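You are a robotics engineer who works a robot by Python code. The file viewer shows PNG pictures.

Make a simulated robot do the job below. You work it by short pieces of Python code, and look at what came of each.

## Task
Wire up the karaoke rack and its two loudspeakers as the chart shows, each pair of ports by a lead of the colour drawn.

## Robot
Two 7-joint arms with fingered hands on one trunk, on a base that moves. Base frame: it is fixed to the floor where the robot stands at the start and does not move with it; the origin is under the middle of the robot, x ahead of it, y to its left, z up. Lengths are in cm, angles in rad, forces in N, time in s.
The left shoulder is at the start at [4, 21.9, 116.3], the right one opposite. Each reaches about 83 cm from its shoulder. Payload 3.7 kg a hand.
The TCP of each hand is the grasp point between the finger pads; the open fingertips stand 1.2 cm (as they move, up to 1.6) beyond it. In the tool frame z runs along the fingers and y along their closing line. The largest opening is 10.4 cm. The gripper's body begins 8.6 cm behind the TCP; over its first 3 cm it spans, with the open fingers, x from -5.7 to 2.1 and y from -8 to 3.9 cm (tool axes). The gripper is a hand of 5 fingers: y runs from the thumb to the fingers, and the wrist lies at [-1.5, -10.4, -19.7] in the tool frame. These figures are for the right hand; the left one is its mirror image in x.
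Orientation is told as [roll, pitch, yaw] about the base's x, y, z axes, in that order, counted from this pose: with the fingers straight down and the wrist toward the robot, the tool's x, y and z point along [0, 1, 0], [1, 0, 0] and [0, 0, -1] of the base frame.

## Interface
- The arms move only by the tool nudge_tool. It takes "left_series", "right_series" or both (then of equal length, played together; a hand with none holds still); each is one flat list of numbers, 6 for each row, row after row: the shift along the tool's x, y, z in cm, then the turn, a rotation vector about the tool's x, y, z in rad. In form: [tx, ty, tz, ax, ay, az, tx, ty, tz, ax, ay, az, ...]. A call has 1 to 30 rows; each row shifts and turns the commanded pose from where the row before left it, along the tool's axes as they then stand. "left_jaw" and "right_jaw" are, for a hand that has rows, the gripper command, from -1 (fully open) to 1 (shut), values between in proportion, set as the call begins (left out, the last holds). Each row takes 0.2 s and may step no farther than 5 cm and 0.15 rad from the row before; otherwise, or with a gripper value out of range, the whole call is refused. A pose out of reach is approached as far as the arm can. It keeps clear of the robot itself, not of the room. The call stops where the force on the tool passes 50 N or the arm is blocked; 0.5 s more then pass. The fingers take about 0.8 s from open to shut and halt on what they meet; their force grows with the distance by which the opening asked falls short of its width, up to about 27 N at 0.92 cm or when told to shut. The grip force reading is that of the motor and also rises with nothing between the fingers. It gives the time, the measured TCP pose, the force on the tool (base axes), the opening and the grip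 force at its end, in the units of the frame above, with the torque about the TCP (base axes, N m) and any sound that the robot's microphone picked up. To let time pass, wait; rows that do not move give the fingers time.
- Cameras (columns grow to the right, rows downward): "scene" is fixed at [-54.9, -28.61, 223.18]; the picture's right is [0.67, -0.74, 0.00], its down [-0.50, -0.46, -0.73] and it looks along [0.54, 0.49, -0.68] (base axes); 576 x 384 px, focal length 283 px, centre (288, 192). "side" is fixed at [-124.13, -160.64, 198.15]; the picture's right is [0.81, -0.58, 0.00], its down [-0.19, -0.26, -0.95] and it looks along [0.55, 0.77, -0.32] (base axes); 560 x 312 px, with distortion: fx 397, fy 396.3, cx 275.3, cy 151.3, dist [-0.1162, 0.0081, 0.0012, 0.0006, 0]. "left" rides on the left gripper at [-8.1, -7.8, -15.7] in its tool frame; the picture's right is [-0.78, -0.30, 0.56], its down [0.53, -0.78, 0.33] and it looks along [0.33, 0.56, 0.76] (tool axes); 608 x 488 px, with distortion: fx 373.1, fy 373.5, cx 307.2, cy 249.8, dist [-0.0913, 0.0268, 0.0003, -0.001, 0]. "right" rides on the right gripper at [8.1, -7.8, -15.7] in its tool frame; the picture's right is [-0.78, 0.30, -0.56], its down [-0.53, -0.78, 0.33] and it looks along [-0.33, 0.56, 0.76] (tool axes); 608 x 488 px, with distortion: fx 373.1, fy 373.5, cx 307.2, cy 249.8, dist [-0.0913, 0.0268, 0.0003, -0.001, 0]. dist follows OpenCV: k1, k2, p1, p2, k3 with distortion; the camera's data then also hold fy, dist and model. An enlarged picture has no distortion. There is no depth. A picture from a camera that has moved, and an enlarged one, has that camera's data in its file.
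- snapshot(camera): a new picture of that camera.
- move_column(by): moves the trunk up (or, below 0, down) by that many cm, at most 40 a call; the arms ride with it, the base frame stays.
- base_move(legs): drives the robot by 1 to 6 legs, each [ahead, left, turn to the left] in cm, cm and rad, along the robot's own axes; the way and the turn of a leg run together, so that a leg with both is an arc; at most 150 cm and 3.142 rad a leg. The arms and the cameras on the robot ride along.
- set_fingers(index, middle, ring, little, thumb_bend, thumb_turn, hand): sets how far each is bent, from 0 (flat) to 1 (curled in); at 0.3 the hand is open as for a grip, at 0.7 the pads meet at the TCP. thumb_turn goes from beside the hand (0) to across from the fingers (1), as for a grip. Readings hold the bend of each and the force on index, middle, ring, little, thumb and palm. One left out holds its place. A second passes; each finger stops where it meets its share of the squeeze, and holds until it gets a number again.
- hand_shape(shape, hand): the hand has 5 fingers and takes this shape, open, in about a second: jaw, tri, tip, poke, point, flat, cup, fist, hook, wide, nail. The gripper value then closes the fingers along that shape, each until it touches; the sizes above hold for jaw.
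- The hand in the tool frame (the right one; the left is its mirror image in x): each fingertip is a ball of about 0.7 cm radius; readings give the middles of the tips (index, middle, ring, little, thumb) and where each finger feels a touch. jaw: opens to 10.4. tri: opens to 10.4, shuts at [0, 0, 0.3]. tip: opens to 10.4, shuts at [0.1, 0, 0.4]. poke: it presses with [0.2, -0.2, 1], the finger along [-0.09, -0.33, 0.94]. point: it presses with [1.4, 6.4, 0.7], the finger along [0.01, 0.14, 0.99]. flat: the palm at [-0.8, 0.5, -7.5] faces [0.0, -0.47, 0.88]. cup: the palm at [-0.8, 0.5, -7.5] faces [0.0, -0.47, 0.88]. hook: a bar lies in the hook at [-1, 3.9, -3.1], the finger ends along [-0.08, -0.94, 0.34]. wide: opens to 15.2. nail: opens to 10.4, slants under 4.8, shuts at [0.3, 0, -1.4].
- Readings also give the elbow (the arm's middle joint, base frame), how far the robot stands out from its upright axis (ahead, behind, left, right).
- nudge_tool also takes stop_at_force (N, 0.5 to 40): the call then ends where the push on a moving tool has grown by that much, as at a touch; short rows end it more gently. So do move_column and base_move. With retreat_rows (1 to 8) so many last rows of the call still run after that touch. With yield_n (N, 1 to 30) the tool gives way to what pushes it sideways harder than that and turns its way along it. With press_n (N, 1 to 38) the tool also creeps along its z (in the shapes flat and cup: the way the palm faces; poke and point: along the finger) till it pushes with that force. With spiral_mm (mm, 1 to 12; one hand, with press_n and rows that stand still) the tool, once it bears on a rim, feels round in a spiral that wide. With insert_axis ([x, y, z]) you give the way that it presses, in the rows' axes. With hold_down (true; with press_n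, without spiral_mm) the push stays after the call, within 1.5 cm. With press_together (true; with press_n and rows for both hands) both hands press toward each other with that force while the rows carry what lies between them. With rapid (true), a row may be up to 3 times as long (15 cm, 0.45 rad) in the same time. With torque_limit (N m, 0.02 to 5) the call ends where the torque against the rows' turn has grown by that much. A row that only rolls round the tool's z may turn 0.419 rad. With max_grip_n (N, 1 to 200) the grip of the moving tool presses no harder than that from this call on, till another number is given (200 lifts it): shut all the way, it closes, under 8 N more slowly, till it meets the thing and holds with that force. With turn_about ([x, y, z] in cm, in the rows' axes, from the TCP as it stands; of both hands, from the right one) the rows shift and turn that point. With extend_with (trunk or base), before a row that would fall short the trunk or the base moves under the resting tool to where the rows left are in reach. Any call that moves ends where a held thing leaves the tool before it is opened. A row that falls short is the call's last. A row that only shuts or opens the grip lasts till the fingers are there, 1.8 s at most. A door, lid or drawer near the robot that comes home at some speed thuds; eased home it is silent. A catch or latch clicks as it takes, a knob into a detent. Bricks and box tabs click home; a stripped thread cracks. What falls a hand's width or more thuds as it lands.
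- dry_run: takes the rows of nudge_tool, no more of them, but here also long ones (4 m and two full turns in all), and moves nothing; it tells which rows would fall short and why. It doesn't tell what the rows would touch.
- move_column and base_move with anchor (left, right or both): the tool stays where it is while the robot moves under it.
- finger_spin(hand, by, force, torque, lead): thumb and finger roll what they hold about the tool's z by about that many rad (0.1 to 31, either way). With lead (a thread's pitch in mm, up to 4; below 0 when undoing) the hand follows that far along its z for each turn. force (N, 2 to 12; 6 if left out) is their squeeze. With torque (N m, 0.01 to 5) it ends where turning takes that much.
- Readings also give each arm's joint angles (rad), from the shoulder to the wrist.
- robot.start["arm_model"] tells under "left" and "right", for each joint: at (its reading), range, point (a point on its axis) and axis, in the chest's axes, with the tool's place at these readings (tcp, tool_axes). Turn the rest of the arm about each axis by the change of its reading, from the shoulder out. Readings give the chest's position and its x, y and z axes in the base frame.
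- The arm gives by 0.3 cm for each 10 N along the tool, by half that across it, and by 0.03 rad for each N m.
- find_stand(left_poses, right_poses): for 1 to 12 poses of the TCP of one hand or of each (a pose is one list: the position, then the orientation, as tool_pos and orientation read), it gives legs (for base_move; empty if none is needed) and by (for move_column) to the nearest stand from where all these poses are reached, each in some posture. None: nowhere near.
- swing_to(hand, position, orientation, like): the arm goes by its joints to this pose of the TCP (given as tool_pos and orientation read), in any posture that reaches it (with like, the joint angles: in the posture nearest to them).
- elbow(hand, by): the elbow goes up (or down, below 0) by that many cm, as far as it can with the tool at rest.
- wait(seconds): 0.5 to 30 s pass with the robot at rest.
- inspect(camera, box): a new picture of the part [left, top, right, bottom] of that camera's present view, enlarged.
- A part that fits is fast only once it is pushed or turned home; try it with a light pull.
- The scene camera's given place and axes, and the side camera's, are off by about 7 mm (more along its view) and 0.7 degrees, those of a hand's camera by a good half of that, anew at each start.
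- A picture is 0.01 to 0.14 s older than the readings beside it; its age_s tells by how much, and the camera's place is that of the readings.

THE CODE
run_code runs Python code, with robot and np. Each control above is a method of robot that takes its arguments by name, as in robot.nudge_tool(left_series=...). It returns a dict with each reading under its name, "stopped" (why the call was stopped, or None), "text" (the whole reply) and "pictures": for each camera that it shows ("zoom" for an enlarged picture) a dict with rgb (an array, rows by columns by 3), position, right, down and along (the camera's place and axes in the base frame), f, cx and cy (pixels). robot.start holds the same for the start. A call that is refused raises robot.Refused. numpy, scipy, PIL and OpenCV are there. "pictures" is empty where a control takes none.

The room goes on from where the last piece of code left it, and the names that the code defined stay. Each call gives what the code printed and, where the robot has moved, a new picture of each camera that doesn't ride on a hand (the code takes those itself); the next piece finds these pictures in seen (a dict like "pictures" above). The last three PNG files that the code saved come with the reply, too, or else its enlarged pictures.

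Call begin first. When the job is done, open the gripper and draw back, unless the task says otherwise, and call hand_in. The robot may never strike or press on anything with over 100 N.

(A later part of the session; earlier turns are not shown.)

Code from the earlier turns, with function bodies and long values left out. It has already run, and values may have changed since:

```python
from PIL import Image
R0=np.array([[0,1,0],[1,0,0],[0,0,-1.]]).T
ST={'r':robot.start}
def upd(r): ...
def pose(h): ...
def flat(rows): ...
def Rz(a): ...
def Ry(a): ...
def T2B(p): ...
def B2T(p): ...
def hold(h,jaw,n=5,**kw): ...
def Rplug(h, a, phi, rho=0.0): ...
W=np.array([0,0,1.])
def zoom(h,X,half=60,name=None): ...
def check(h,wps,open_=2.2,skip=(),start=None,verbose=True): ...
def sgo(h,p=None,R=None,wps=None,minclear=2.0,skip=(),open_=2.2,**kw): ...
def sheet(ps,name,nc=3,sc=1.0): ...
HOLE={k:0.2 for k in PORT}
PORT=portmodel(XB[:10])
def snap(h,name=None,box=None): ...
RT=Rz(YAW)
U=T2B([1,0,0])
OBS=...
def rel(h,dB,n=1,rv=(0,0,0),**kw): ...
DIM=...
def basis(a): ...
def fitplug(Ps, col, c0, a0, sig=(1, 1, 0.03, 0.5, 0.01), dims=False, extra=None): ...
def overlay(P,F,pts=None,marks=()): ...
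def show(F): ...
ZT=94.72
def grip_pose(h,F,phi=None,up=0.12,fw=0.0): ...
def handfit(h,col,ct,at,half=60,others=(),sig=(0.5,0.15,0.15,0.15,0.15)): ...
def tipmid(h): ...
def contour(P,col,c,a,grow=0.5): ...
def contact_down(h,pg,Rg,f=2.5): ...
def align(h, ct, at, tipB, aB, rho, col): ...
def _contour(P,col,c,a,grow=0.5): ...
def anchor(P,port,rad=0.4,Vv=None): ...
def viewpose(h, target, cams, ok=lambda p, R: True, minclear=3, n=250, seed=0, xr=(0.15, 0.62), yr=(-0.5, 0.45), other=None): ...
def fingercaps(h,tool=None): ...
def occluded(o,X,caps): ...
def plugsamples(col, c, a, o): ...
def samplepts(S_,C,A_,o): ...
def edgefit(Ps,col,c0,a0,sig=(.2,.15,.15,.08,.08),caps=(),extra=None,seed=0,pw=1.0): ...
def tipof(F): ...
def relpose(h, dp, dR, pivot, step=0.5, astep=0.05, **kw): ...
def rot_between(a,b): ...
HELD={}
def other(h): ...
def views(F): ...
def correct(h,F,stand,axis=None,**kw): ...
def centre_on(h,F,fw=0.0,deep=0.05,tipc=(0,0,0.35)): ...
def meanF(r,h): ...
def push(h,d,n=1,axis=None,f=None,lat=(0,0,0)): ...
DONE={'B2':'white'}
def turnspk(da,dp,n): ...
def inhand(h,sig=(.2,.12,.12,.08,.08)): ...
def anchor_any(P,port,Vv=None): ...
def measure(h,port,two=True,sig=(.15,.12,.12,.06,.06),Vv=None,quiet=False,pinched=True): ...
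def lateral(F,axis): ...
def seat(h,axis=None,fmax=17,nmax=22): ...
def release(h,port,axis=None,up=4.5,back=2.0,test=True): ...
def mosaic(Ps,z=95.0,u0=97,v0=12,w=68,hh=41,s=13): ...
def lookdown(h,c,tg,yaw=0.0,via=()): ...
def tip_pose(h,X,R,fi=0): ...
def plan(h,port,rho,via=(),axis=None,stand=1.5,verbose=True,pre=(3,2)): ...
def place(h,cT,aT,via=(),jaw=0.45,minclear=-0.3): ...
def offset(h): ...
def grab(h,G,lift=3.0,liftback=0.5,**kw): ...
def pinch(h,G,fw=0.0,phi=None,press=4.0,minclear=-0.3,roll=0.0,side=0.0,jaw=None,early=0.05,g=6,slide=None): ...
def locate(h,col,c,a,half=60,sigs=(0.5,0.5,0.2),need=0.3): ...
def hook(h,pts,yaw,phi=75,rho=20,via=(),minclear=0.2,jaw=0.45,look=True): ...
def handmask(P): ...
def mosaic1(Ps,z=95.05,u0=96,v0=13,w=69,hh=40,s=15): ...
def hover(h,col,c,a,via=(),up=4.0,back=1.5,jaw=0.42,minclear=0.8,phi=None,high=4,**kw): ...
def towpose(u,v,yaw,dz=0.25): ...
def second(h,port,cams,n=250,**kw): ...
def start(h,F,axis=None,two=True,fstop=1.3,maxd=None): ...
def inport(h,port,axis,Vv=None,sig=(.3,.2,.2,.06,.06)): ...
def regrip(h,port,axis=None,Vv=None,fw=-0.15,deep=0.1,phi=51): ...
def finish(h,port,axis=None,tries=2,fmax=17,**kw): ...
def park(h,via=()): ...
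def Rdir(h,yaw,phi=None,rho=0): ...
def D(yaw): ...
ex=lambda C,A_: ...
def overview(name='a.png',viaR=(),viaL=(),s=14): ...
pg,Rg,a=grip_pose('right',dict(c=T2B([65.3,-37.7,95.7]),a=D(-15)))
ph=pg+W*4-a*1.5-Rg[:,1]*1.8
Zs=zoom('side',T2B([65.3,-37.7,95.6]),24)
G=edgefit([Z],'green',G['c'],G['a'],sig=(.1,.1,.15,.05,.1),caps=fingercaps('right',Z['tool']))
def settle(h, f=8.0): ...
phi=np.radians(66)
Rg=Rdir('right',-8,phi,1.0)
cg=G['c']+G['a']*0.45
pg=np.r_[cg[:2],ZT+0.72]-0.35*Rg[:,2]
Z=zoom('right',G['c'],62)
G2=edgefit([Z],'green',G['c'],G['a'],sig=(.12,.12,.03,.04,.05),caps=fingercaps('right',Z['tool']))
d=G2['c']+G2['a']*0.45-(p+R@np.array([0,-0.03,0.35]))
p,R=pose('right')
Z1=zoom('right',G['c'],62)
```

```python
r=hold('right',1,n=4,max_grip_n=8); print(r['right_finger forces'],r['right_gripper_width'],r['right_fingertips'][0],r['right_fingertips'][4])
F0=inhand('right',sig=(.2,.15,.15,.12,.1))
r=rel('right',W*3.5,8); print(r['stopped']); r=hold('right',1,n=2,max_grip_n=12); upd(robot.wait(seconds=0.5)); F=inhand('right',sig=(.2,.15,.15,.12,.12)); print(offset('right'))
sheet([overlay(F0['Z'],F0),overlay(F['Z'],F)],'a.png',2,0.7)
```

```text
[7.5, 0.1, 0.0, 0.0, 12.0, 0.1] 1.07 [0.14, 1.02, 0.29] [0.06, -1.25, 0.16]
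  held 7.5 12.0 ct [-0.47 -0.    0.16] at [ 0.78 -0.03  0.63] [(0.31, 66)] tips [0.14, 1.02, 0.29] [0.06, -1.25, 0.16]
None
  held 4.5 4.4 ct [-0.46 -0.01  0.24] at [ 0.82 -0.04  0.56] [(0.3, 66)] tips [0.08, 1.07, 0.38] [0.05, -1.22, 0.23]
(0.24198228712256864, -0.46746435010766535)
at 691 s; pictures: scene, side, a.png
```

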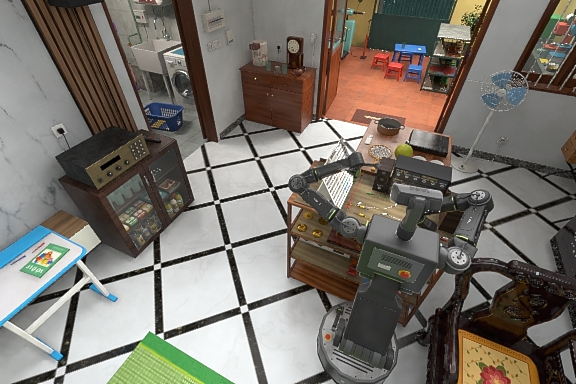

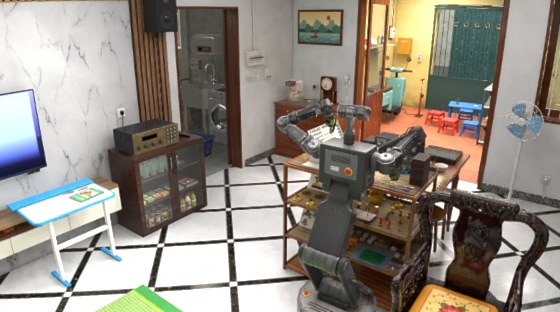

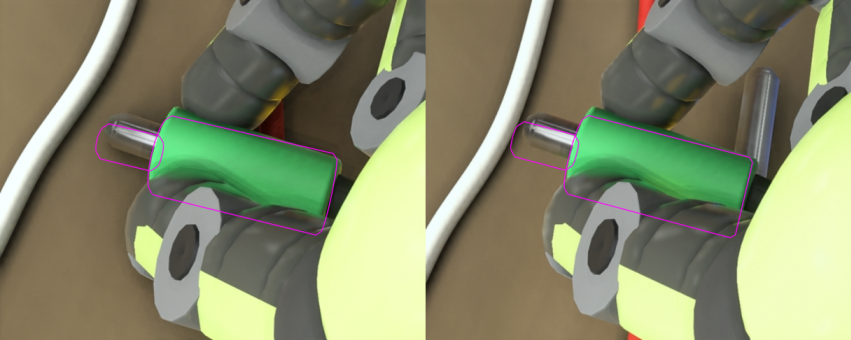

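```python
_edgefit=edgefit
def edgefit(Ps,col,c0,a0,sig=(.2,.15,.15,.08,.08),caps=(),extra=None,seed=0,pw=1.0):
    out=[_edgefit(Ps,col,c0,a0,sig,caps,extra,seed,pw)]
    starts=[]
    try:
        M=fitplug(Ps[:1],col,c0,a0,sig=tuple(np.array(sig)*2)); starts.append((M['c'],M['a']))
    except Exception: pass
    a,e1,e2=basis(np.asarray(a0,float)); c0=np.asarray(c0,float); sg=np.array(sig)
    for c,a_ in starts:
        if np.linalg.norm((c-c0)@np.c_[a,e1,e2]/sg[:3])>8: continue
        F=_edgefit(Ps,col,c,a_,np.minimum(sg,[.06,.06,.12,.04,.05]),caps,extra,seed+1,pw*0.3); out.append(F)
    def sc(F): return sum(x[0]*x[1] for x in F['inl'] if x)/max(1,sum(x[1] for x in F['inl'] if x))-(0.5*float(extra(F['c'][None],F['a'][None])[0])**2/200 if extra else 0)
    return max(out,key=sc)
F=inhand('right',sig=(.2,.15,.15,.12,.12)); print(offset('right')); Image.fromarray(overlay(F['Z'],F)).save('a.png')
```

```text
held 4.5 4.4 ct [-0.42  0.02  0.14] at [0.81 0.04 0.58] [(0.33, 65)] tips [0.08, 1.07, 0.38] [0.05, -1.22, 0.23]
(0.15352514567652453, -0.4863139041949058)
at 691 s; pictures: a.png
```

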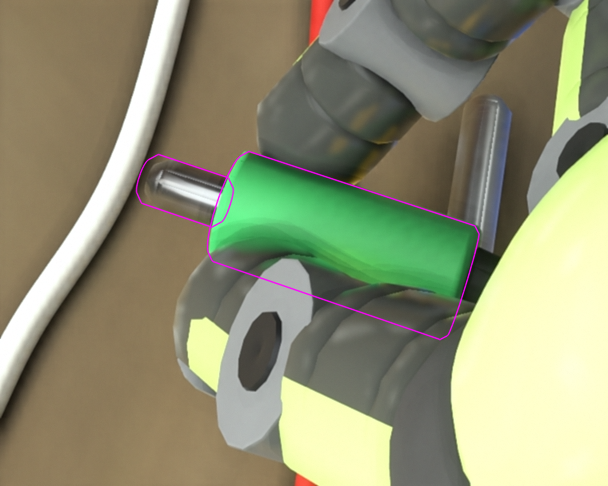

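```python
def parkfar(): sgo('left',wps=[(T2B([52,8,128]),None),(T2B([48,24,128]),RT@Rz(0.5)@R0)],quiet=True)
parkfar()
def bootpose(h,B,yaw,rho=0):
    col,ct,at=HELD[h]; D_=DIM[col]; a=D(yaw); return align(h,ct,at,T2B(B)+a*(D_['L']+D_['pl']+0.9),a,np.radians(rho),col)
up=[bootpose('right',[66,-37,108],0),bootpose('right',[72,-33,122],25),bootpose('right',[76,-28,132.5],50)]
across=[bootpose('right',[67,-6.5,132.5],70)]
c=check('right',up+across,open_=1.3)
sgo('right',wps=up,step=1.5,astep=0.06,open_=1.3,minclear=1); upd(robot.wait(seconds=1.5)); print(ST['r']['right_finger forces'])
sheet([zoom('scene',T2B([76,-28,110]),55),snap('right')],'a.png',2,0.8)
```

```text
Traceback (most recent call last):
  File "code119", line 3, in <module>
    parkfar()
    ~~~~~~~^^
  File "code119", line 2, in parkfar
    def parkfar(): sgo('left',wps=[(T2B([52,8,128]),None),(T2B([48,24,128]),RT@Rz(0.5)@R0)],quiet=True)
                   ~~~^^^^^^^^^^^^^^^^^^^^^^^^^^^^^^^^^^^^^^^^^^^^^^^^^^^^^^^^^^^^^^^^^^^^^^^^^^^^^^^^^
  File "code32", line 50, in sgo
    if c['clear'][0]<minclear or c['err']>0.5: raise RuntimeError('unsafe path %s %s margin %.2f err %.2f q %s'%(h,c['clear'],c['margin'],c['err'],c['end'][2]))
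                                               ^^^^^^^^^^^^^^^^^^^^^^^^^^^^^^^^^^^^^^^^^^^^^^^^^^^^^^^^^^^^^^^^^^^^^^^^^^^^^^^^^^^^^^^^^^^^^^^^^^^^^^^^^^^^^^^^^
RuntimeError: unsafe path left (11.8, 'chart', 'tip', 0) margin 0.02 err 8.12 q [ 1.89  1.65 -0.74  2.07 -1.56  1.99 -2.39]
at 691 s; pictures: none, as the robot has not moved
```

```python
def parkfar(via=()): sgo('left',wps=list(via)+[(T2B([60,8,132]),RT@Rz(0.2)@Ry(-0.3)@R0),(T2B([58,24,136]),RT@Rz(0.4)@Ry(-0.6)@R0)],quiet=True)
parkfar()
def bootpose(h,B,yaw,rho=0):
    col,ct,at=HELD[h]; D_=DIM[col]; a=D(yaw); return align(h,ct,at,T2B(B)+a*(D_['L']+D_['pl']+0.9),a,np.radians(rho),col)
up=[bootpose('right',[66,-37,108],0),bootpose('right',[72,-33,122],25),bootpose('right',[76,-28,132.5],50)]
across=[bootpose('right',[67,-6.5,132.5],70)]
c=check('right',up+across,open_=1.3)
sgo('right',wps=up,step=1.5,astep=0.06,open_=1.3,minclear=1); upd(robot.wait(seconds=1.5)); print(ST['r']['right_finger forces'])
sheet([zoom('scene',T2B([76,-28,110]),55),snap('right')],'a.png',2,0.8)
```

```text
check right clear (5.9, 'spkR', 'hand', 5) margin 0.32 err 0.00 q [ 2.31 -0.01 -1.52  1.47 -1.65  1.37 -1.01]
right t=699.7 stop: None uvz [ 77.46 -26.07 133.09] F(uvz) [0.71 0.62 0.4 ] w 0.76 gf 4.9 q [ 2.38  0.45 -1.75  1.66 -1.65  1.38 -1.03]
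[4.6, 0.1, 0.1, 0.1, 4.6, 0.0]
at 702 s; pictures: scene, side, a.png
```

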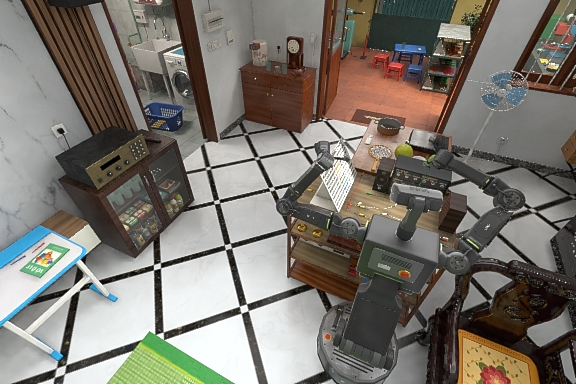

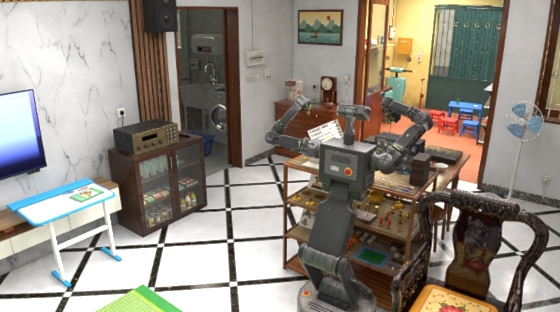

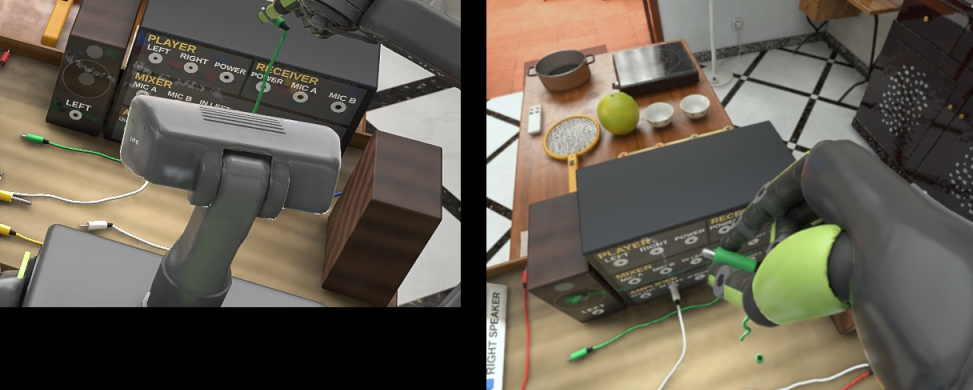

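```python
def laydown(h,tipT,port,yaws,rho,L=34.0,stand=1.5):
    col,ct,at=HELD[h]; D_=DIM[col]; Bend=B2T(PORT[port])-np.array([D_['L']+D_['pl']+0.9+stand+1.5,0,-1.5]); T=np.array([tipT[0],tipT[1],ZT+0.4])
    dh=Bend[:2]-T[:2]; dist=np.linalg.norm(dh); dh/=dist; th1=np.arctan2(Bend[2]-T[2],dist); L1=np.hypot(dist,Bend[2]-T[2]); wps=[]
    for t in np.linspace(0,1,8):
        th=np.pi/2*(1-t)+th1*t-0.05*(t==0); Lk=L*(1-t)+L1*t
        wps.append(bootpose(h,np.r_[T[:2]+dh*Lk*np.cos(th),T[2]+Lk*np.sin(th)],yaws[0]*(1-t)+yaws[1]*t,rho*t))
    p1,R1=align(h,ct,at,PORT[port]-U*stand,U,np.radians(rho),col); print('  final span %.1f'%L1)
    return wps+[(p1,R1)]
sgo('right',wps=across,step=1.2,astep=0.06,open_=1.3,minclear=1,quiet=True); upd(robot.wait(seconds=3))
i0=zoom('scene',T2B([68,-8,105]),45)
wps=laydown('right',(67,-6.5),'B5',(70,0),5)
sgo('right',wps=wps,step=1.2,astep=0.06,open_=1.3,minclear=0.5,skip=('tips',)); upd(robot.wait(seconds=0.5)); F=inhand('right',sig=(.2,.12,.12,.12,.12))
second('right','B5',[[70,-2,116],[66,-4,118]],) or (park('left'),second('right','B5',[[70,-2,116],[66,-4,118]]))
F=measure('right','B5'); sheet(views(F)+[snap('left')],'a.png',3,0.7)
```

```text
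final span 33.0
right t=723.7 stop: None uvz [ 87.04 -34.88  98.23] F(uvz) [-0.36 -0.83 -0.2 ] w 0.7 gf 5.5 q [ 1.73  0.22 -2.09  1.4  -2.05  1.49 -0.06]
  held 4.7 4.8 ct [-0.41 -0.03  0.11] at [0.82 0.05 0.57] [(0.43, 58)] tips [0.09, 1.01, 0.39] [0.09, -1.01, 0.32]
  second cam [ 65.63  -4.41 119.69]
  tip-port [-1.56  0.24 -0.07] yaw 0.5 pitch -0.4 [(0.36, 60), (0.3, 33)] ['B5', 'B5'] ct [-0.36  0.   -0.02] at [0.81 0.03 0.59]
at 728 s; pictures: scene, side, a.png
```

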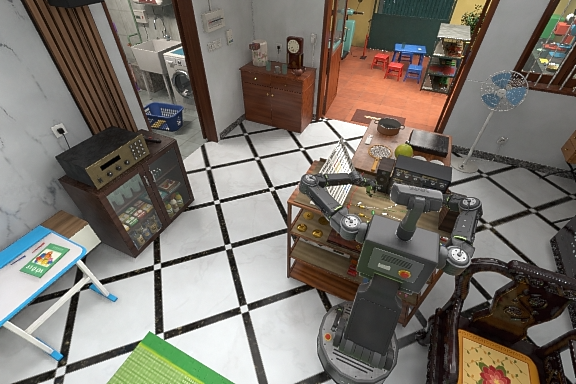

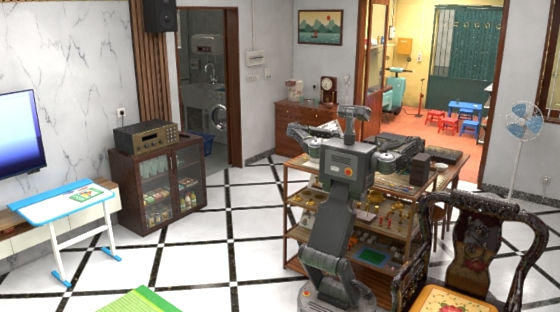

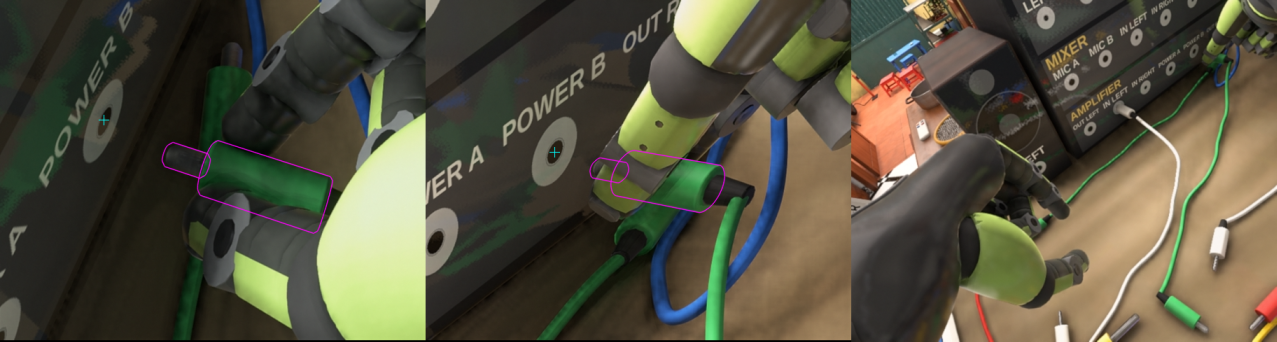

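```python
r=hold('right',1,n=3,max_grip_n=17); r=hold('right',1,n=3,max_grip_n=22); print(r['right_finger forces']); upd(robot.wait(seconds=0.5))
F=measure('right','B5'); print(offset('right'))
F=start('right',F,maxd=0.85,fstop=4.0); sheet(views(F['prev'])+views(F),'a.png',4,0.55)
```

```text
[7.7, 0.1, 0.1, 0.0, 8.1, 0.0]
  tip-port [-1.6   0.34 -0.09] yaw 3.2 pitch 0.3 [(0.36, 60), (0.32, 36)] ['B5', 'B5'] ct [-0.4   0.01  0.01] at [ 0.81 -0.01  0.58]
(-0.07517256338118222, -0.5831443331026455)
  tip-port [-0.44 -0.03 -0.08] yaw -0.1 pitch 0.1 [(0.37, 59), (0.28, 36)] ['B5', 'B5'] ct [-0.42  0.02  0.04] at [ 0.81 -0.01  0.58]
  push 0.32  uvz [ 88.69 -35.13  98.34] F [ 0.1  0.1 -0.3] T [ 0.    0.04 -0.02] fing 8.4 8.3  
  push 0.20  uvz [ 88.73 -35.08  98.4 ] F [-0.8 -0.  -0.1] T [ 0.    0.   -0.03] fing 8.0 7.7  
  push 0.20  uvz [ 88.71 -35.08  98.39] F [-2.  -0.4  0.5] T [ 0.01 -0.01  0.  ] fing 14.1 13.9  
  push 0.20 STOP uvz [ 89.09 -35.08  98.4 ] F [0.4 0.2 0.3] T [0.   0.01 0.01] fing 0.0 0.0  
  tip-port [0.53 0.04 0.2 ] yaw 3.7 pitch 6.7 [(0.12, 49), (0.15, 40)] [None, 'B4'] ct [-0.44  0.06  0.25] at [ 0.87 -0.09  0.49]
at 737 s; pictures: scene, side, a.png
```

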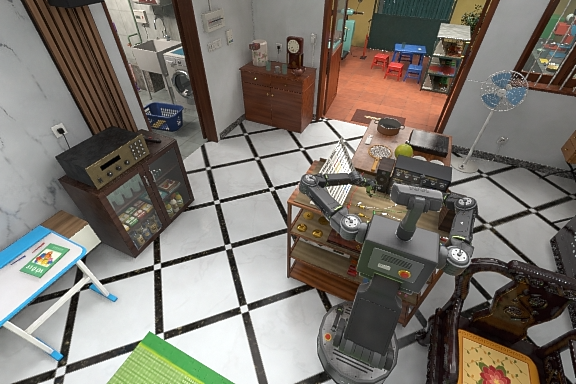

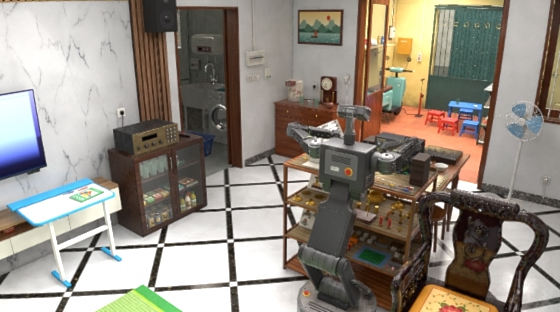

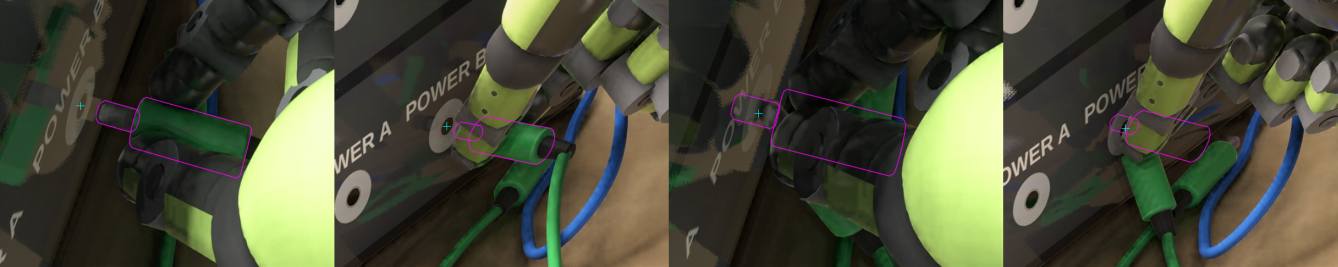

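```python
import inspect as _i
print(DIM,HOLE,OBS,DONE)
a=zoom('left',PORT['B5'],70); b=zoom('right',PORT['B5'],120); c=snap('left'); d=snap('right')
sheet([a,b,c,d],'s.png',nc=2)
```

```text
{'white': {'r': 0.6, 'L': 2.61, 'pr': 0.16, 'pl': 1.4}, 'red': {'r': 0.6, 'L': 2.61, 'pr': 0.16, 'pl': 1.4}, 'green': {'r': 0.6, 'L': 2.61, 'pr': 0.27, 'pl': 0.95}, 'blue': {'r': 0.7, 'L': 2.6, 'pr': 0.32, 'pl': 3.0}, 'yellow': {'r': 0.7, 'L': 2.6, 'pr': 0.32, 'pl': 3.0}} {'T1': 0.2, 'T2': 0.2, 'T3': 0.31, 'T4': 0.31, 'T5': 0.36, 'T6': 0.36, 'M1': 0.36, 'M2': 0.36, 'M3': 0.2, 'M4': 0.2, 'M5': 0.2, 'M6': 0.2, 'B1': 0.36, 'B2': 0.2, 'B3': 0.2, 'B4': 0.31, 'B5': 0.31, 'B6': 0.36, 'SL': 0.36, 'SR': 0.36} {'table': ([57.3, -55, 60], [107, 44, 94.72]), 'rack': ([90.5, -43.2, 95.0], [106, -11.8, 117]), 'spkL': ([90.45, -10.8, 95.0], [105.5, -2.4, 112.6]), 'spkR': ([72.7, -53.3, 94.72], [88.3, -44.6, 112.6]), 'chair': ([41, -115, 0], [63, -59, 106]), 'chairarm': ([0, -115, 0], [61, -57, 72])} {'B2': 'white', 'SR': 'blue', 'B6': 'blue'}
at 737 s; pictures: s.png
```

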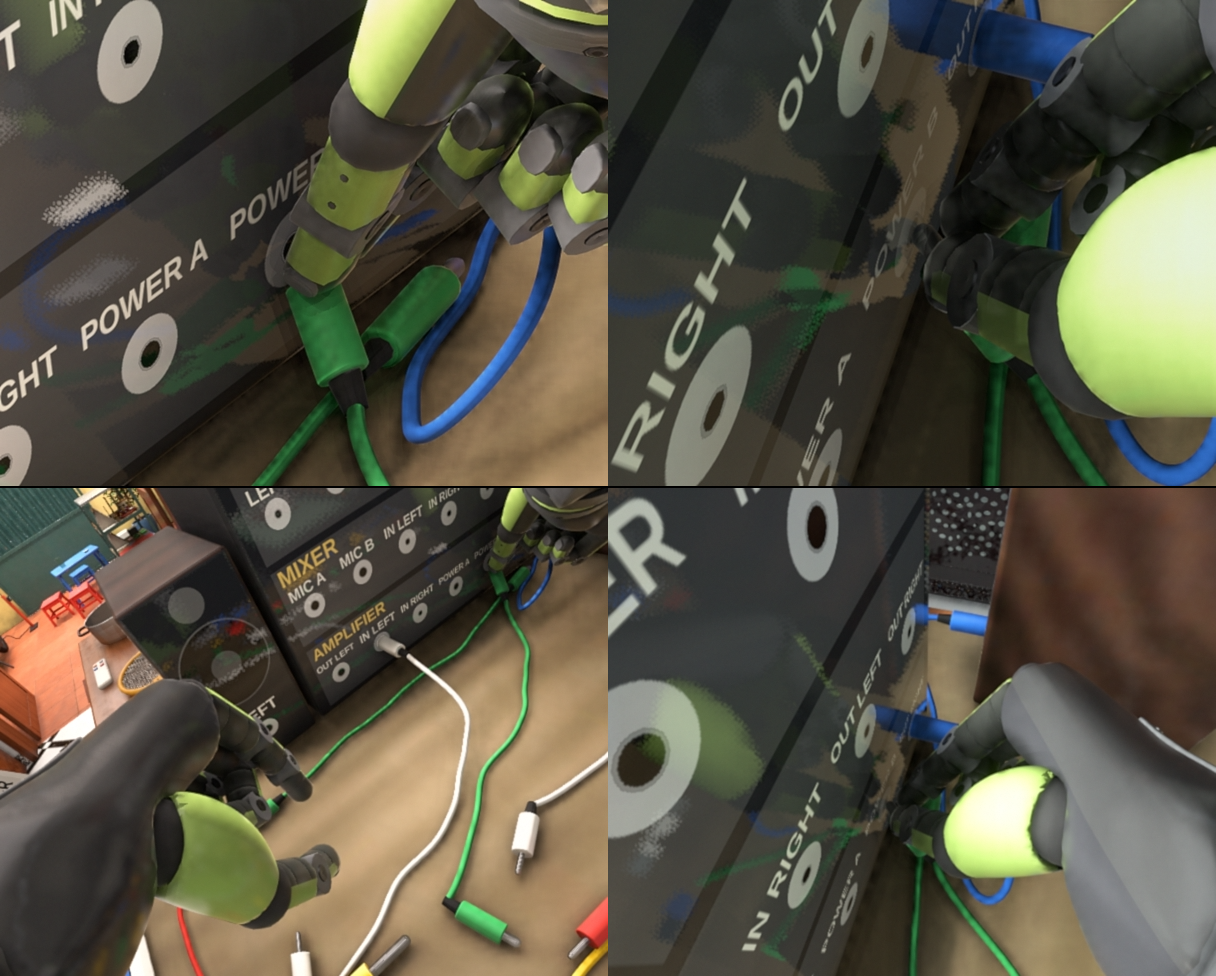

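```python
p,R=pose('right'); sgo('right',wps=[(p+W*1.5-U*0.3,R),(p+W*4-U*2.5,R)],minclear=-0.5,skip=('tips',),step=1.0,quiet=True)
r=hold('right',0.45,n=3,max_grip_n=200); upd(robot.wait(seconds=0.5))
a=zoom('left',PORT['B5']-U*1.5,55); b=zoom('right',PORT['B5']-U*1.5,70)
sheet([a,b],'s.png',nc=2)
import linecache
hits=[(k,l.strip()) for k,v in linecache.cache.items() if len(v)>2 and ('site-packages' not in k and 'lib/python' not in k) for l in v[2] if 'nail' in l]
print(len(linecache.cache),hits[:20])
```

```text
at 741 s; pictures: scene, side, s.png
```

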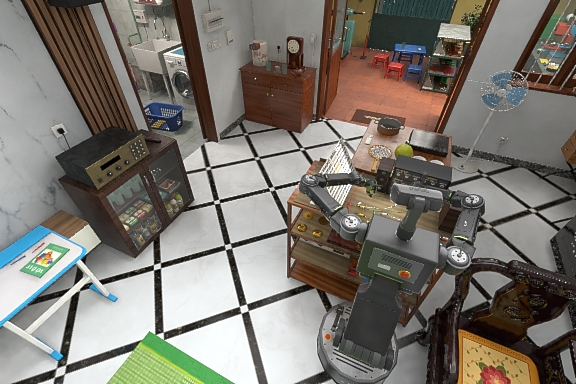

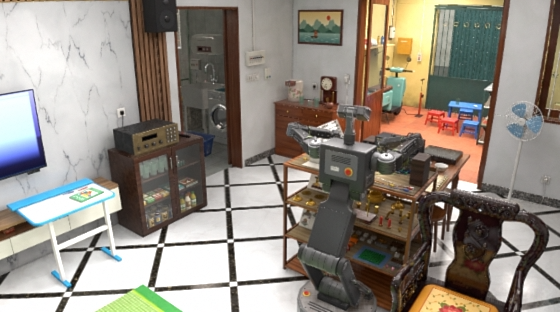

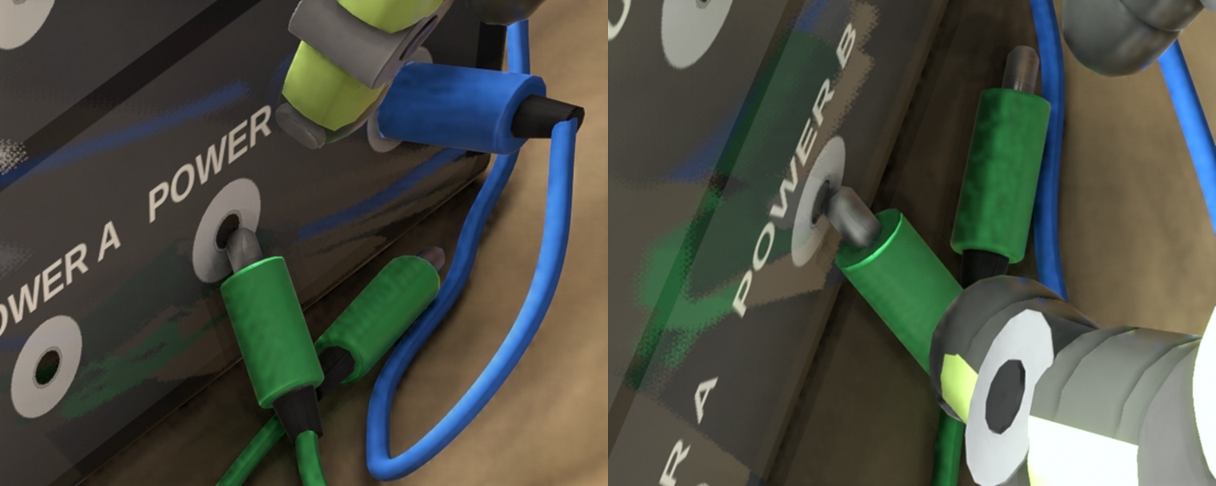

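```python
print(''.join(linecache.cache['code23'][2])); print('-----'); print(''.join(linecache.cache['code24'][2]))
Pa=anchor_any(a,'B5'); Pb=anchor_any(b,'B5'); print(Pa['anch'],Pb['anch'])
a0=T2B([np.cos(np.radians(35))*np.cos(np.radians(-25)),np.cos(np.radians(35))*np.sin(np.radians(-25)),np.sin(np.radians(35))]); c0=PORT['B5']-a0*2.3
best=None
for sd in range(3):
    G=edgefit([Pa,Pb],'green',c0,a0,sig=(.3,.3,.3,.2,.2),caps=fingercaps('right'),seed=sd); G=edgefit([Pa,Pb],'green',G['c'],G['a'],sig=(.1,.1,.1,.05,.05),caps=fingercaps('right'))
    aa=B2T(G['a']); print(B2T(G['c']),'yaw %.1f pitch %.1f'%(np.degrees(np.arctan2(aa[1],aa[0])),np.degrees(np.arcsin(aa[2]))),B2T(tipof(G)-PORT['B5']),G['inl'])
    if best is None or G['inl'][0][0]+G['inl'][1][0]>best['inl'][0][0]+best['inl'][1][0]: best=G
G=best; sheet([overlay(Pa,G,marks=[PORT['B5']]),overlay(Pb,G,marks=[PORT['B5']])],'s.png',nc=2)
```

```text
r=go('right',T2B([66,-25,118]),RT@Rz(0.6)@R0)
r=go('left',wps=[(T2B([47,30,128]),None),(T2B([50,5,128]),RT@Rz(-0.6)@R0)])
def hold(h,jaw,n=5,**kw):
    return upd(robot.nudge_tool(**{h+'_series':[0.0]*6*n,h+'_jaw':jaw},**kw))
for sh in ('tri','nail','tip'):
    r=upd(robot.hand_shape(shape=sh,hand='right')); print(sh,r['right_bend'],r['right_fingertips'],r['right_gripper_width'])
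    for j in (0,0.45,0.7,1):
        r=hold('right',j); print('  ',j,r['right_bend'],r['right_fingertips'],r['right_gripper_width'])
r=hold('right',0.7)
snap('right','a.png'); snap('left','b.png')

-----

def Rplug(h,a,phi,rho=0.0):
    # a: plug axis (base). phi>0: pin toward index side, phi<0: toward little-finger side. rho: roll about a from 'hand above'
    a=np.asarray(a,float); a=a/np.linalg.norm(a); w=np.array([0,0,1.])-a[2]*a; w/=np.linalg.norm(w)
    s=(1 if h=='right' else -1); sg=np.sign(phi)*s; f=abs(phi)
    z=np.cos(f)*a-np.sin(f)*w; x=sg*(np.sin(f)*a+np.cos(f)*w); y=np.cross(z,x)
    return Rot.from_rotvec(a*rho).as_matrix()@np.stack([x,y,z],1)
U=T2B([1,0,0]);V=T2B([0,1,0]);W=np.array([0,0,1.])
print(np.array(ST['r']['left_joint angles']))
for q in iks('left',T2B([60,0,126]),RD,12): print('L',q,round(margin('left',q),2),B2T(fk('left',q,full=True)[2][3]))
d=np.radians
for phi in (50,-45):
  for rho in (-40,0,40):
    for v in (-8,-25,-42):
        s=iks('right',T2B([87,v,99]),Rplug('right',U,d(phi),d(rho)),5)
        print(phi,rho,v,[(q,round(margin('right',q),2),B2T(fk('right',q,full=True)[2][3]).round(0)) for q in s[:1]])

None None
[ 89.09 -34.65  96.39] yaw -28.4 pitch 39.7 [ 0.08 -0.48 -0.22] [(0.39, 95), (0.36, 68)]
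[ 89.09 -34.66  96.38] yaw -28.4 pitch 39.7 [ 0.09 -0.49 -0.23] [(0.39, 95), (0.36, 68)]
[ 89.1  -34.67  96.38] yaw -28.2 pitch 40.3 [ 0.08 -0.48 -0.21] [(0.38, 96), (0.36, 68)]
at 741 s; pictures: s.png
```

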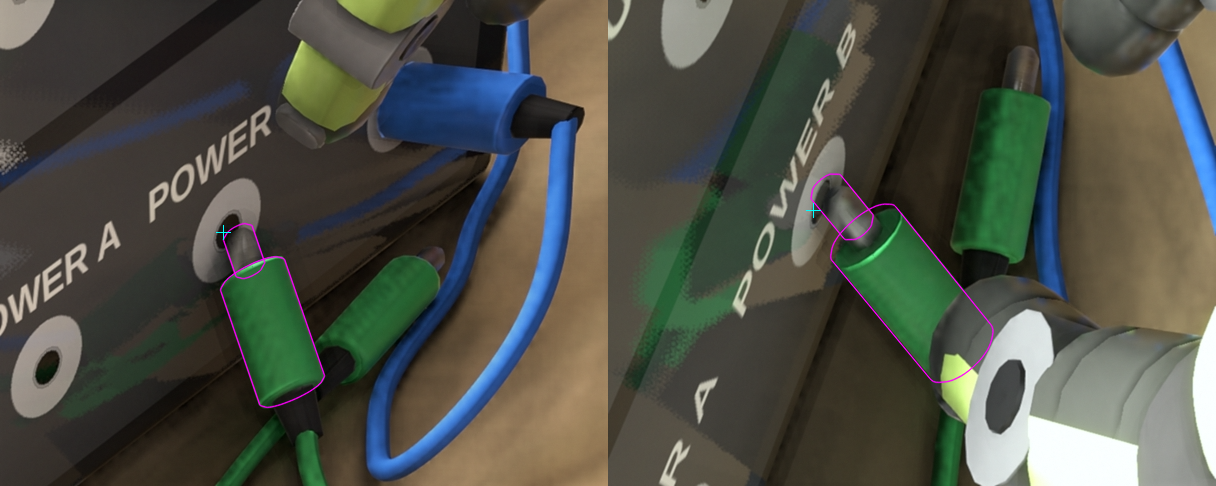

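```python
p,R=pose('right'); Rn=Rdir('right',20,np.radians(80),0)
sgo('right',wps=[(p+W*3-U*4,R),(T2B([76,-27,106]),Rn)],minclear=0.5,quiet=True)
r=upd(robot.hand_shape(shape='nail',hand='right')); print(r['right_bend'],r['right_fingertips'],r['right_gripper_width'])
ims=[]
for j in (0.3,0.5,0.7,0.8,1):
    r=hold('right',j,n=4,max_grip_n=8); print('  ',j,r['right_bend'],r['right_fingertips'][0],r['right_fingertips'][4],r['right_gripper_width'])
    if j in (0.5,0.8):
        X=pose('right')[0]+W*1.5; ims+=[zoom('left',X,70),zoom('right',X,80)]
sheet(ims,'s.png',nc=2)
```

```text
[0.32, 0.93, 0.95, 0.96, 0.34, 0.98] [[0.01, 5.76, 0.21], [-0.86, -0.35, -4.7], [-2.47, -0.68, -5.5], [-3.58, -0.75, -6.16], [0.04, -5.89, 0.2]] 9.17
   0.3 [0.66, 0.93, 0.95, 0.96, 0.47, 1.0] [0.21, 2.61, -1.24] [0.1, -2.55, -1.38] 3.53
   0.5 [0.71, 0.93, 0.95, 0.96, 0.5, 1.0] [0.18, 1.97, -1.35] [0.2, -2.01, -1.49] 2.57
   0.7 [0.73, 0.93, 0.95, 0.96, 0.5, 1.0] [0.29, 1.51, -1.38] [0.15, -1.49, -1.49] 1.59
   0.8 [0.74, 0.93, 0.95, 0.96, 0.5, 1.0] [0.25, 1.28, -1.27] [0.34, -1.35, -1.5] 1.04
   1 [0.77, 0.98, 0.99, 1.0, 0.5, 1.0] [0.37, 0.29, -1.35] [0.26, -0.68, -1.5] 0.0
at 752 s; pictures: scene, side, s.png
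```

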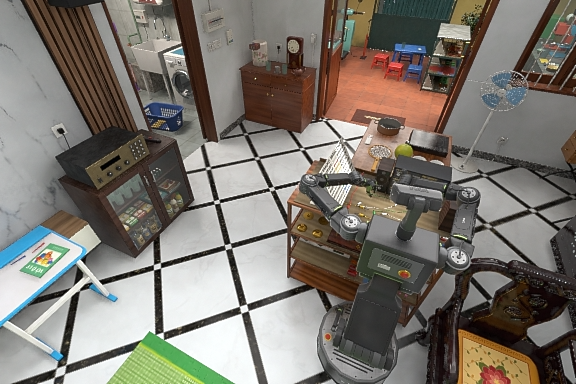

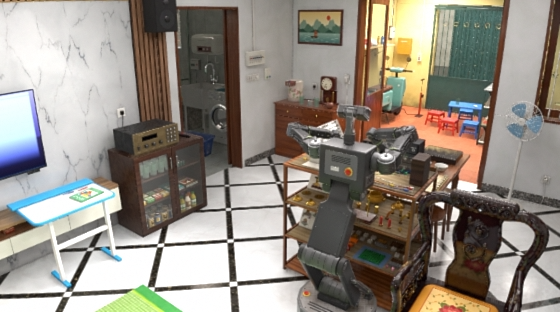

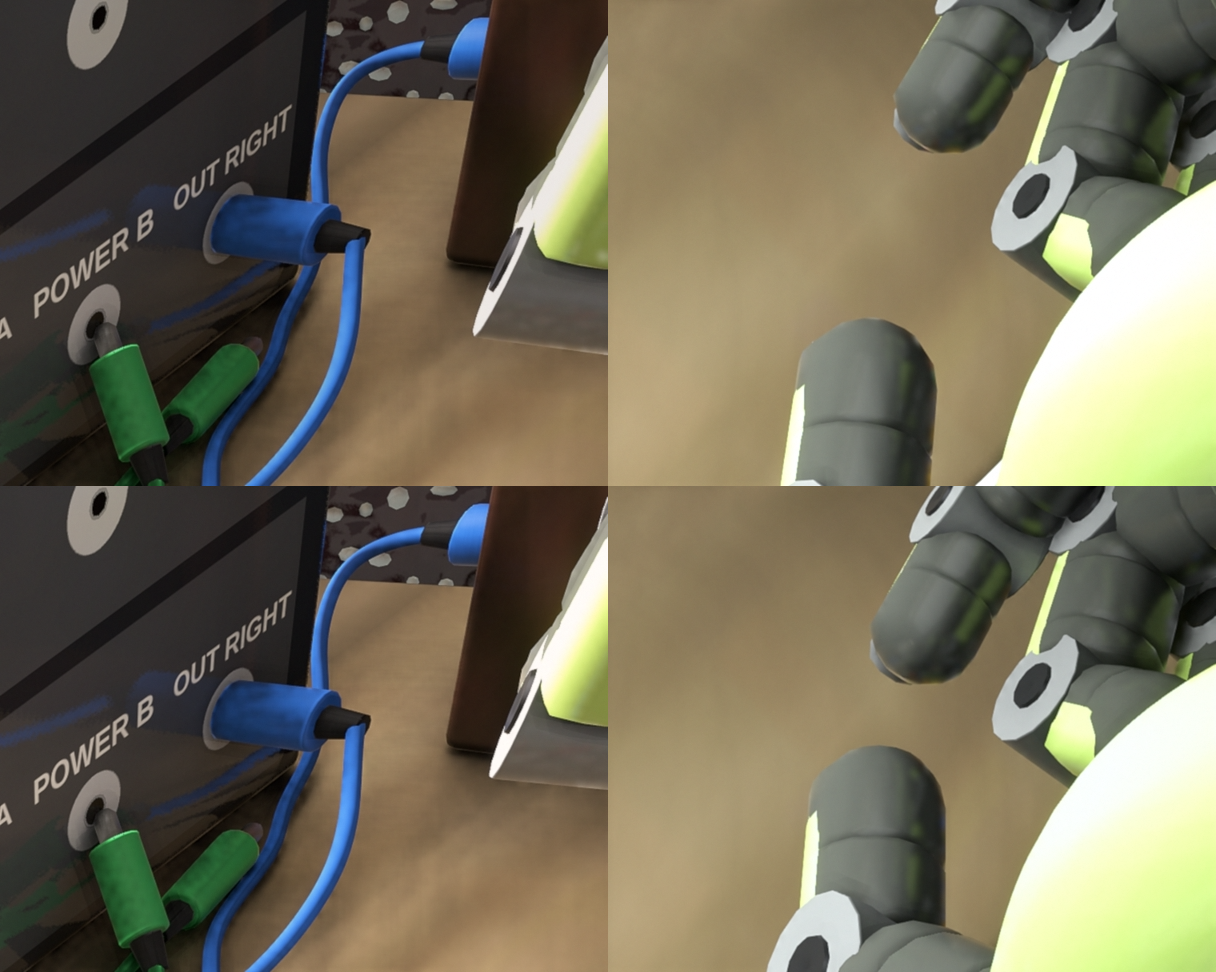

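```python
r=hold('right',0.5,n=3,max_grip_n=200)
p,R=pose('left'); p2,R2=pose('right')
Pl,Pr=overview('a.png',viaL=[(p+W*8-U*3,R)],viaR=[(p2+W*8-U*5,R2)])
```

```text
at 760 s; pictures: scene, side, a.png
```

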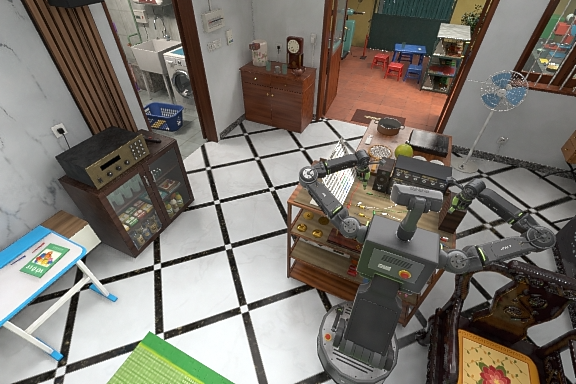

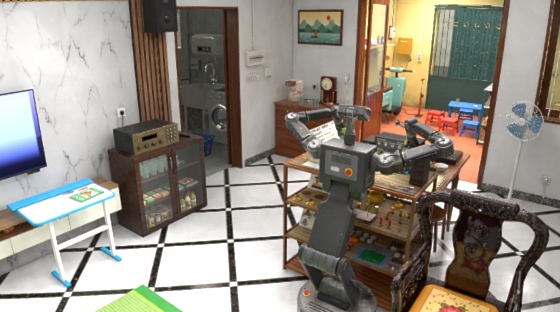

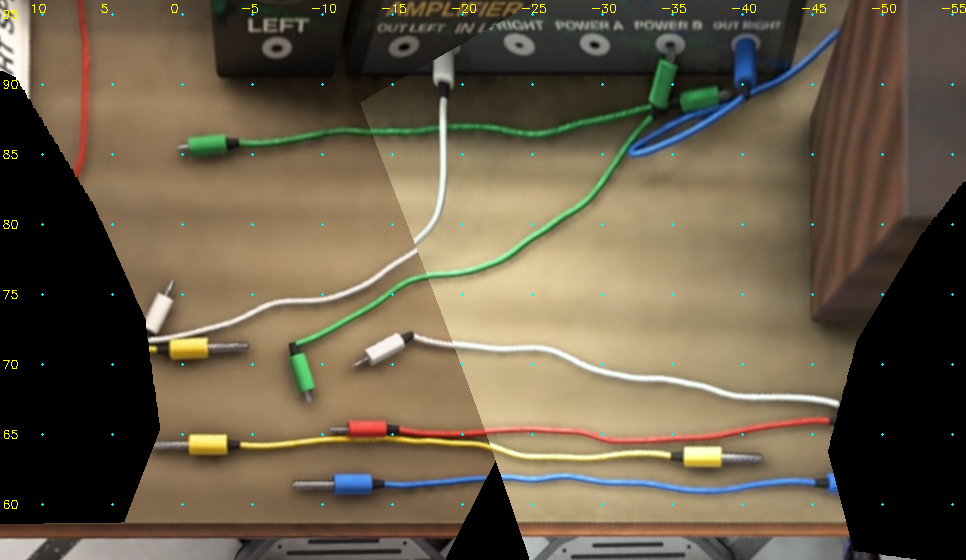

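```python
parkfar()
_fc_tip=fingercaps
def fingercaps(h,tool=None):
    if ST['r'][h+'_shape']!='nail': return _fc_tip(h,tool)
    p,R=tool or pose(h); tp=np.array(ST['r'][h+'_fingertips']); s=1 if h=='right' else -1
    i,t=tp[0],tp[4]
    C=[(i,i+[0.1*s,1.5,-1.0],0.7),(i+[0.1*s,1.5,-1.0],i+[0.4*s,2.8,-2.8],0.9),(t,t+[0,-1.6,-0.8],0.82),(t+[0,-1.6,-0.8],t+[0,-3.6,-3.4],1.05),(t+[0,-3.6,-3.4],np.array([0,-4.4,-8.5]),1.7)]
    return [(p+R@a,p+R@b,r_) for a,b,r_ in C]
def tmid(h):
    tp=np.array(ST['r'][h+'_fingertips']); return (tp[0]+tp[4])/2
def npose(h,c,a,phi,z=0.7,rho=0):
    a=np.array(a,float); a[2]=0; a/=np.linalg.norm(a); R=Rplug(h,a,np.radians(phi),np.radians(rho))
    return np.r_[c[:2],ZT+z]-R@tmid(h),R
h='right'; r=hold(h,0.5,n=3,max_grip_n=200); upd(robot.wait(seconds=0.5))
c=T2B([71,-14.5,95.3]); a=D(118)
pg,Rg=npose(h,c,a,70)
print(check(h,[(pg+W*10,Rg),(pg+W*3.5-a*1.0-Rg[:,1]*1.2,Rg)],skip=('tips',)))
sgo(h,wps=[(pg+W*10,Rg),(pg+W*3.5-a*1.0-Rg[:,1]*1.2,Rg)],skip=('tips',),quiet=True); upd(robot.wait(seconds=0.5))
G=locate(h,'white',c,a); sheet([overlay(G['Z'],G),snap(h)],'s.png',nc=2)
```

```text
check right clear (2.8, 'table', 'hand', 2) margin 0.44 err 0.00 q [ 1.49  0.44 -1.68  1.83 -2.12  0.84 -1.91]
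{'clear': (2.8, 'table', 'hand', 2), 'margin': 0.43938634728746706, 'err': np.float64(5.62428167757488e-14), 'end': (array([71.86,  5.7 , 97.52]), array([[-0.67,  0.71, -0.24],
       [ 0.66,  0.71,  0.24],
       [ 0.34,  0.  , -0.94]]), array([ 1.49,  0.44, -1.68,  1.83, -2.12,  0.84, -1.91]))}
white c [ 70.93 -14.43  95.31] yaw 119.1 pitch 1.1 r 0.600 L 2.610 [(0.53, 103)]
at 768 s; pictures: scene, side, s.png
```

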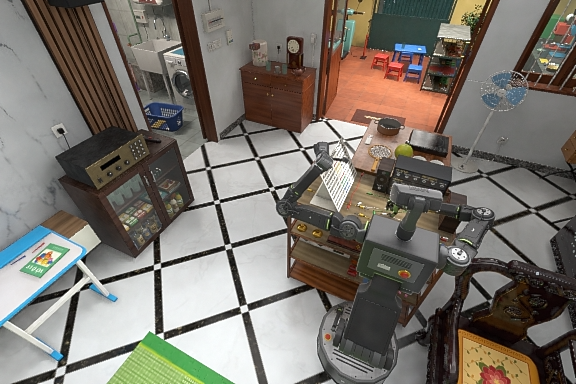

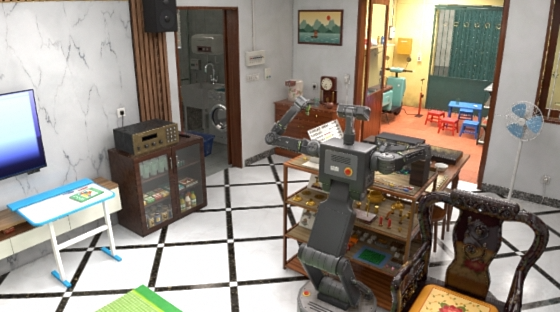

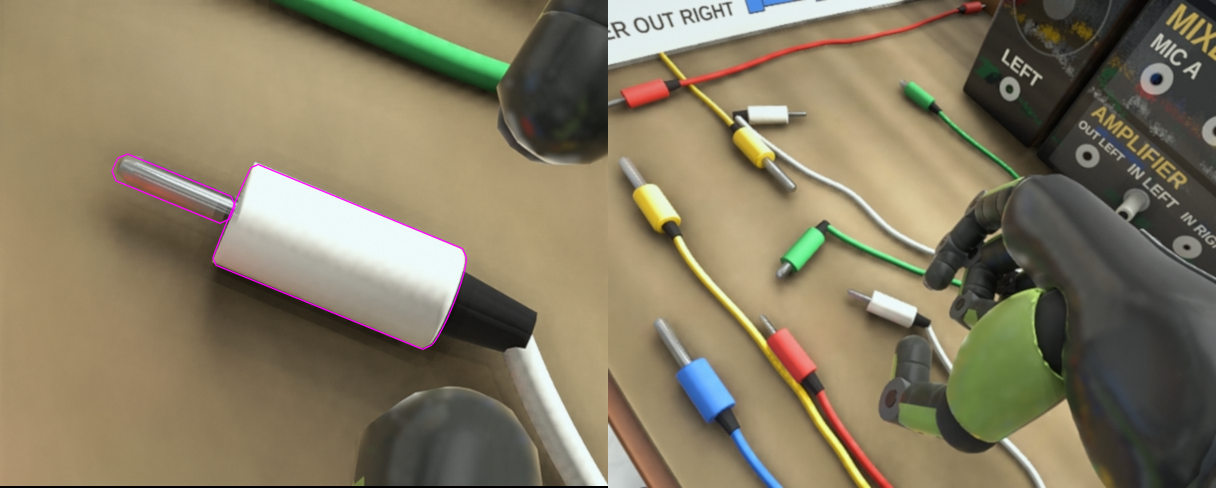

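```python
def npinch(h,G,phi=70,fw=0.0,roll=0.0,g=5,press=3,minclear=-0.3):
    col=G['col']; a=G['a'].copy(); a[2]=0; a/=np.linalg.norm(a); s=1 if h=='right' else -1
    pg,Rg=npose(h,G['c']+a*fw,a,phi,rho=s*roll)
    sgo(h,pg+W*1.6,Rg,minclear=minclear,skip=('tips','table'),quiet=True,step=1.5); upd(robot.wait(seconds=0.6))
    Z=zoom(h,G['c']+a*0.5,62); G2=edgefit([Z],col,G['c'],G['a'],sig=(.12,.12,.03,.04,.03),caps=fingercaps(h,Z['tool']))
    p,R=Z['tool']; d=G2['c']+a*fw-(p+R@tmid(h)); d[2]=0
    rows=[list(R.T@(d-W*0.4))+[0,0,0]]+[list(R.T@(-W*0.25))+[0,0,0]]*7
    r=upd(robot.nudge_tool(**{h+'_series':flat(rows)},stop_at_force=press)); r=upd(robot.wait(seconds=0.5))
    p,R=pose(h); tp=np.array(r[h+'_fingertips'])@R.T+p
    print('  down: tips z-ZT',(tp[[0,4],2]-ZT).round(2),'F',B2T(meanF(r,h)).round(1),r[h+'_finger forces'],r.get(h+'_touch'))
    ct,at=R.T@(G2['c']-p),R.T@G2['a']; HELD[h]=(col,ct,at)
    return a,G2
a,G2=npinch(h,G)
Z1=zoom(h,G['c'],62)
R=pose(h)[1]
r=hold(h,1,n=4,max_grip_n=5,press_n=3,insert_axis=[float(x) for x in R.T@(-W)])
p,R=pose(h); tp=np.array(r[h+'_fingertips'])@R.T+p
print(r['stopped'],'closed',r[h+'_finger forces'],r[h+'_gripper_width'],(tp[[0,4],2]-ZT).round(2),r[h+'_fingertips'],B2T(r[h+'_wrist_force']))
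Z2=zoom(h,G['c'],62)
sheet([Z1,Z2],'s.png',nc=2)
```

```text
down: tips z-ZT [0.46 0.54] F [0.9 0.1 1. ] [0.1, 0.1, 0.1, 0.0, 0.0, 0.0] None
None closed [4.6, 0.0, 0.1, 0.1, 5.1, 0.0] 0.64 [0.52 0.58] [[0.37, 0.91, -1.37], [-0.93, -0.37, -5.42], [-2.42, -0.65, -6.23], [-3.65, -0.68, -6.76], [0.22, -1.3, -1.48]] [ 0.8  -0.46  3.3 ]
at 775 s; pictures: scene, side, s.png
```

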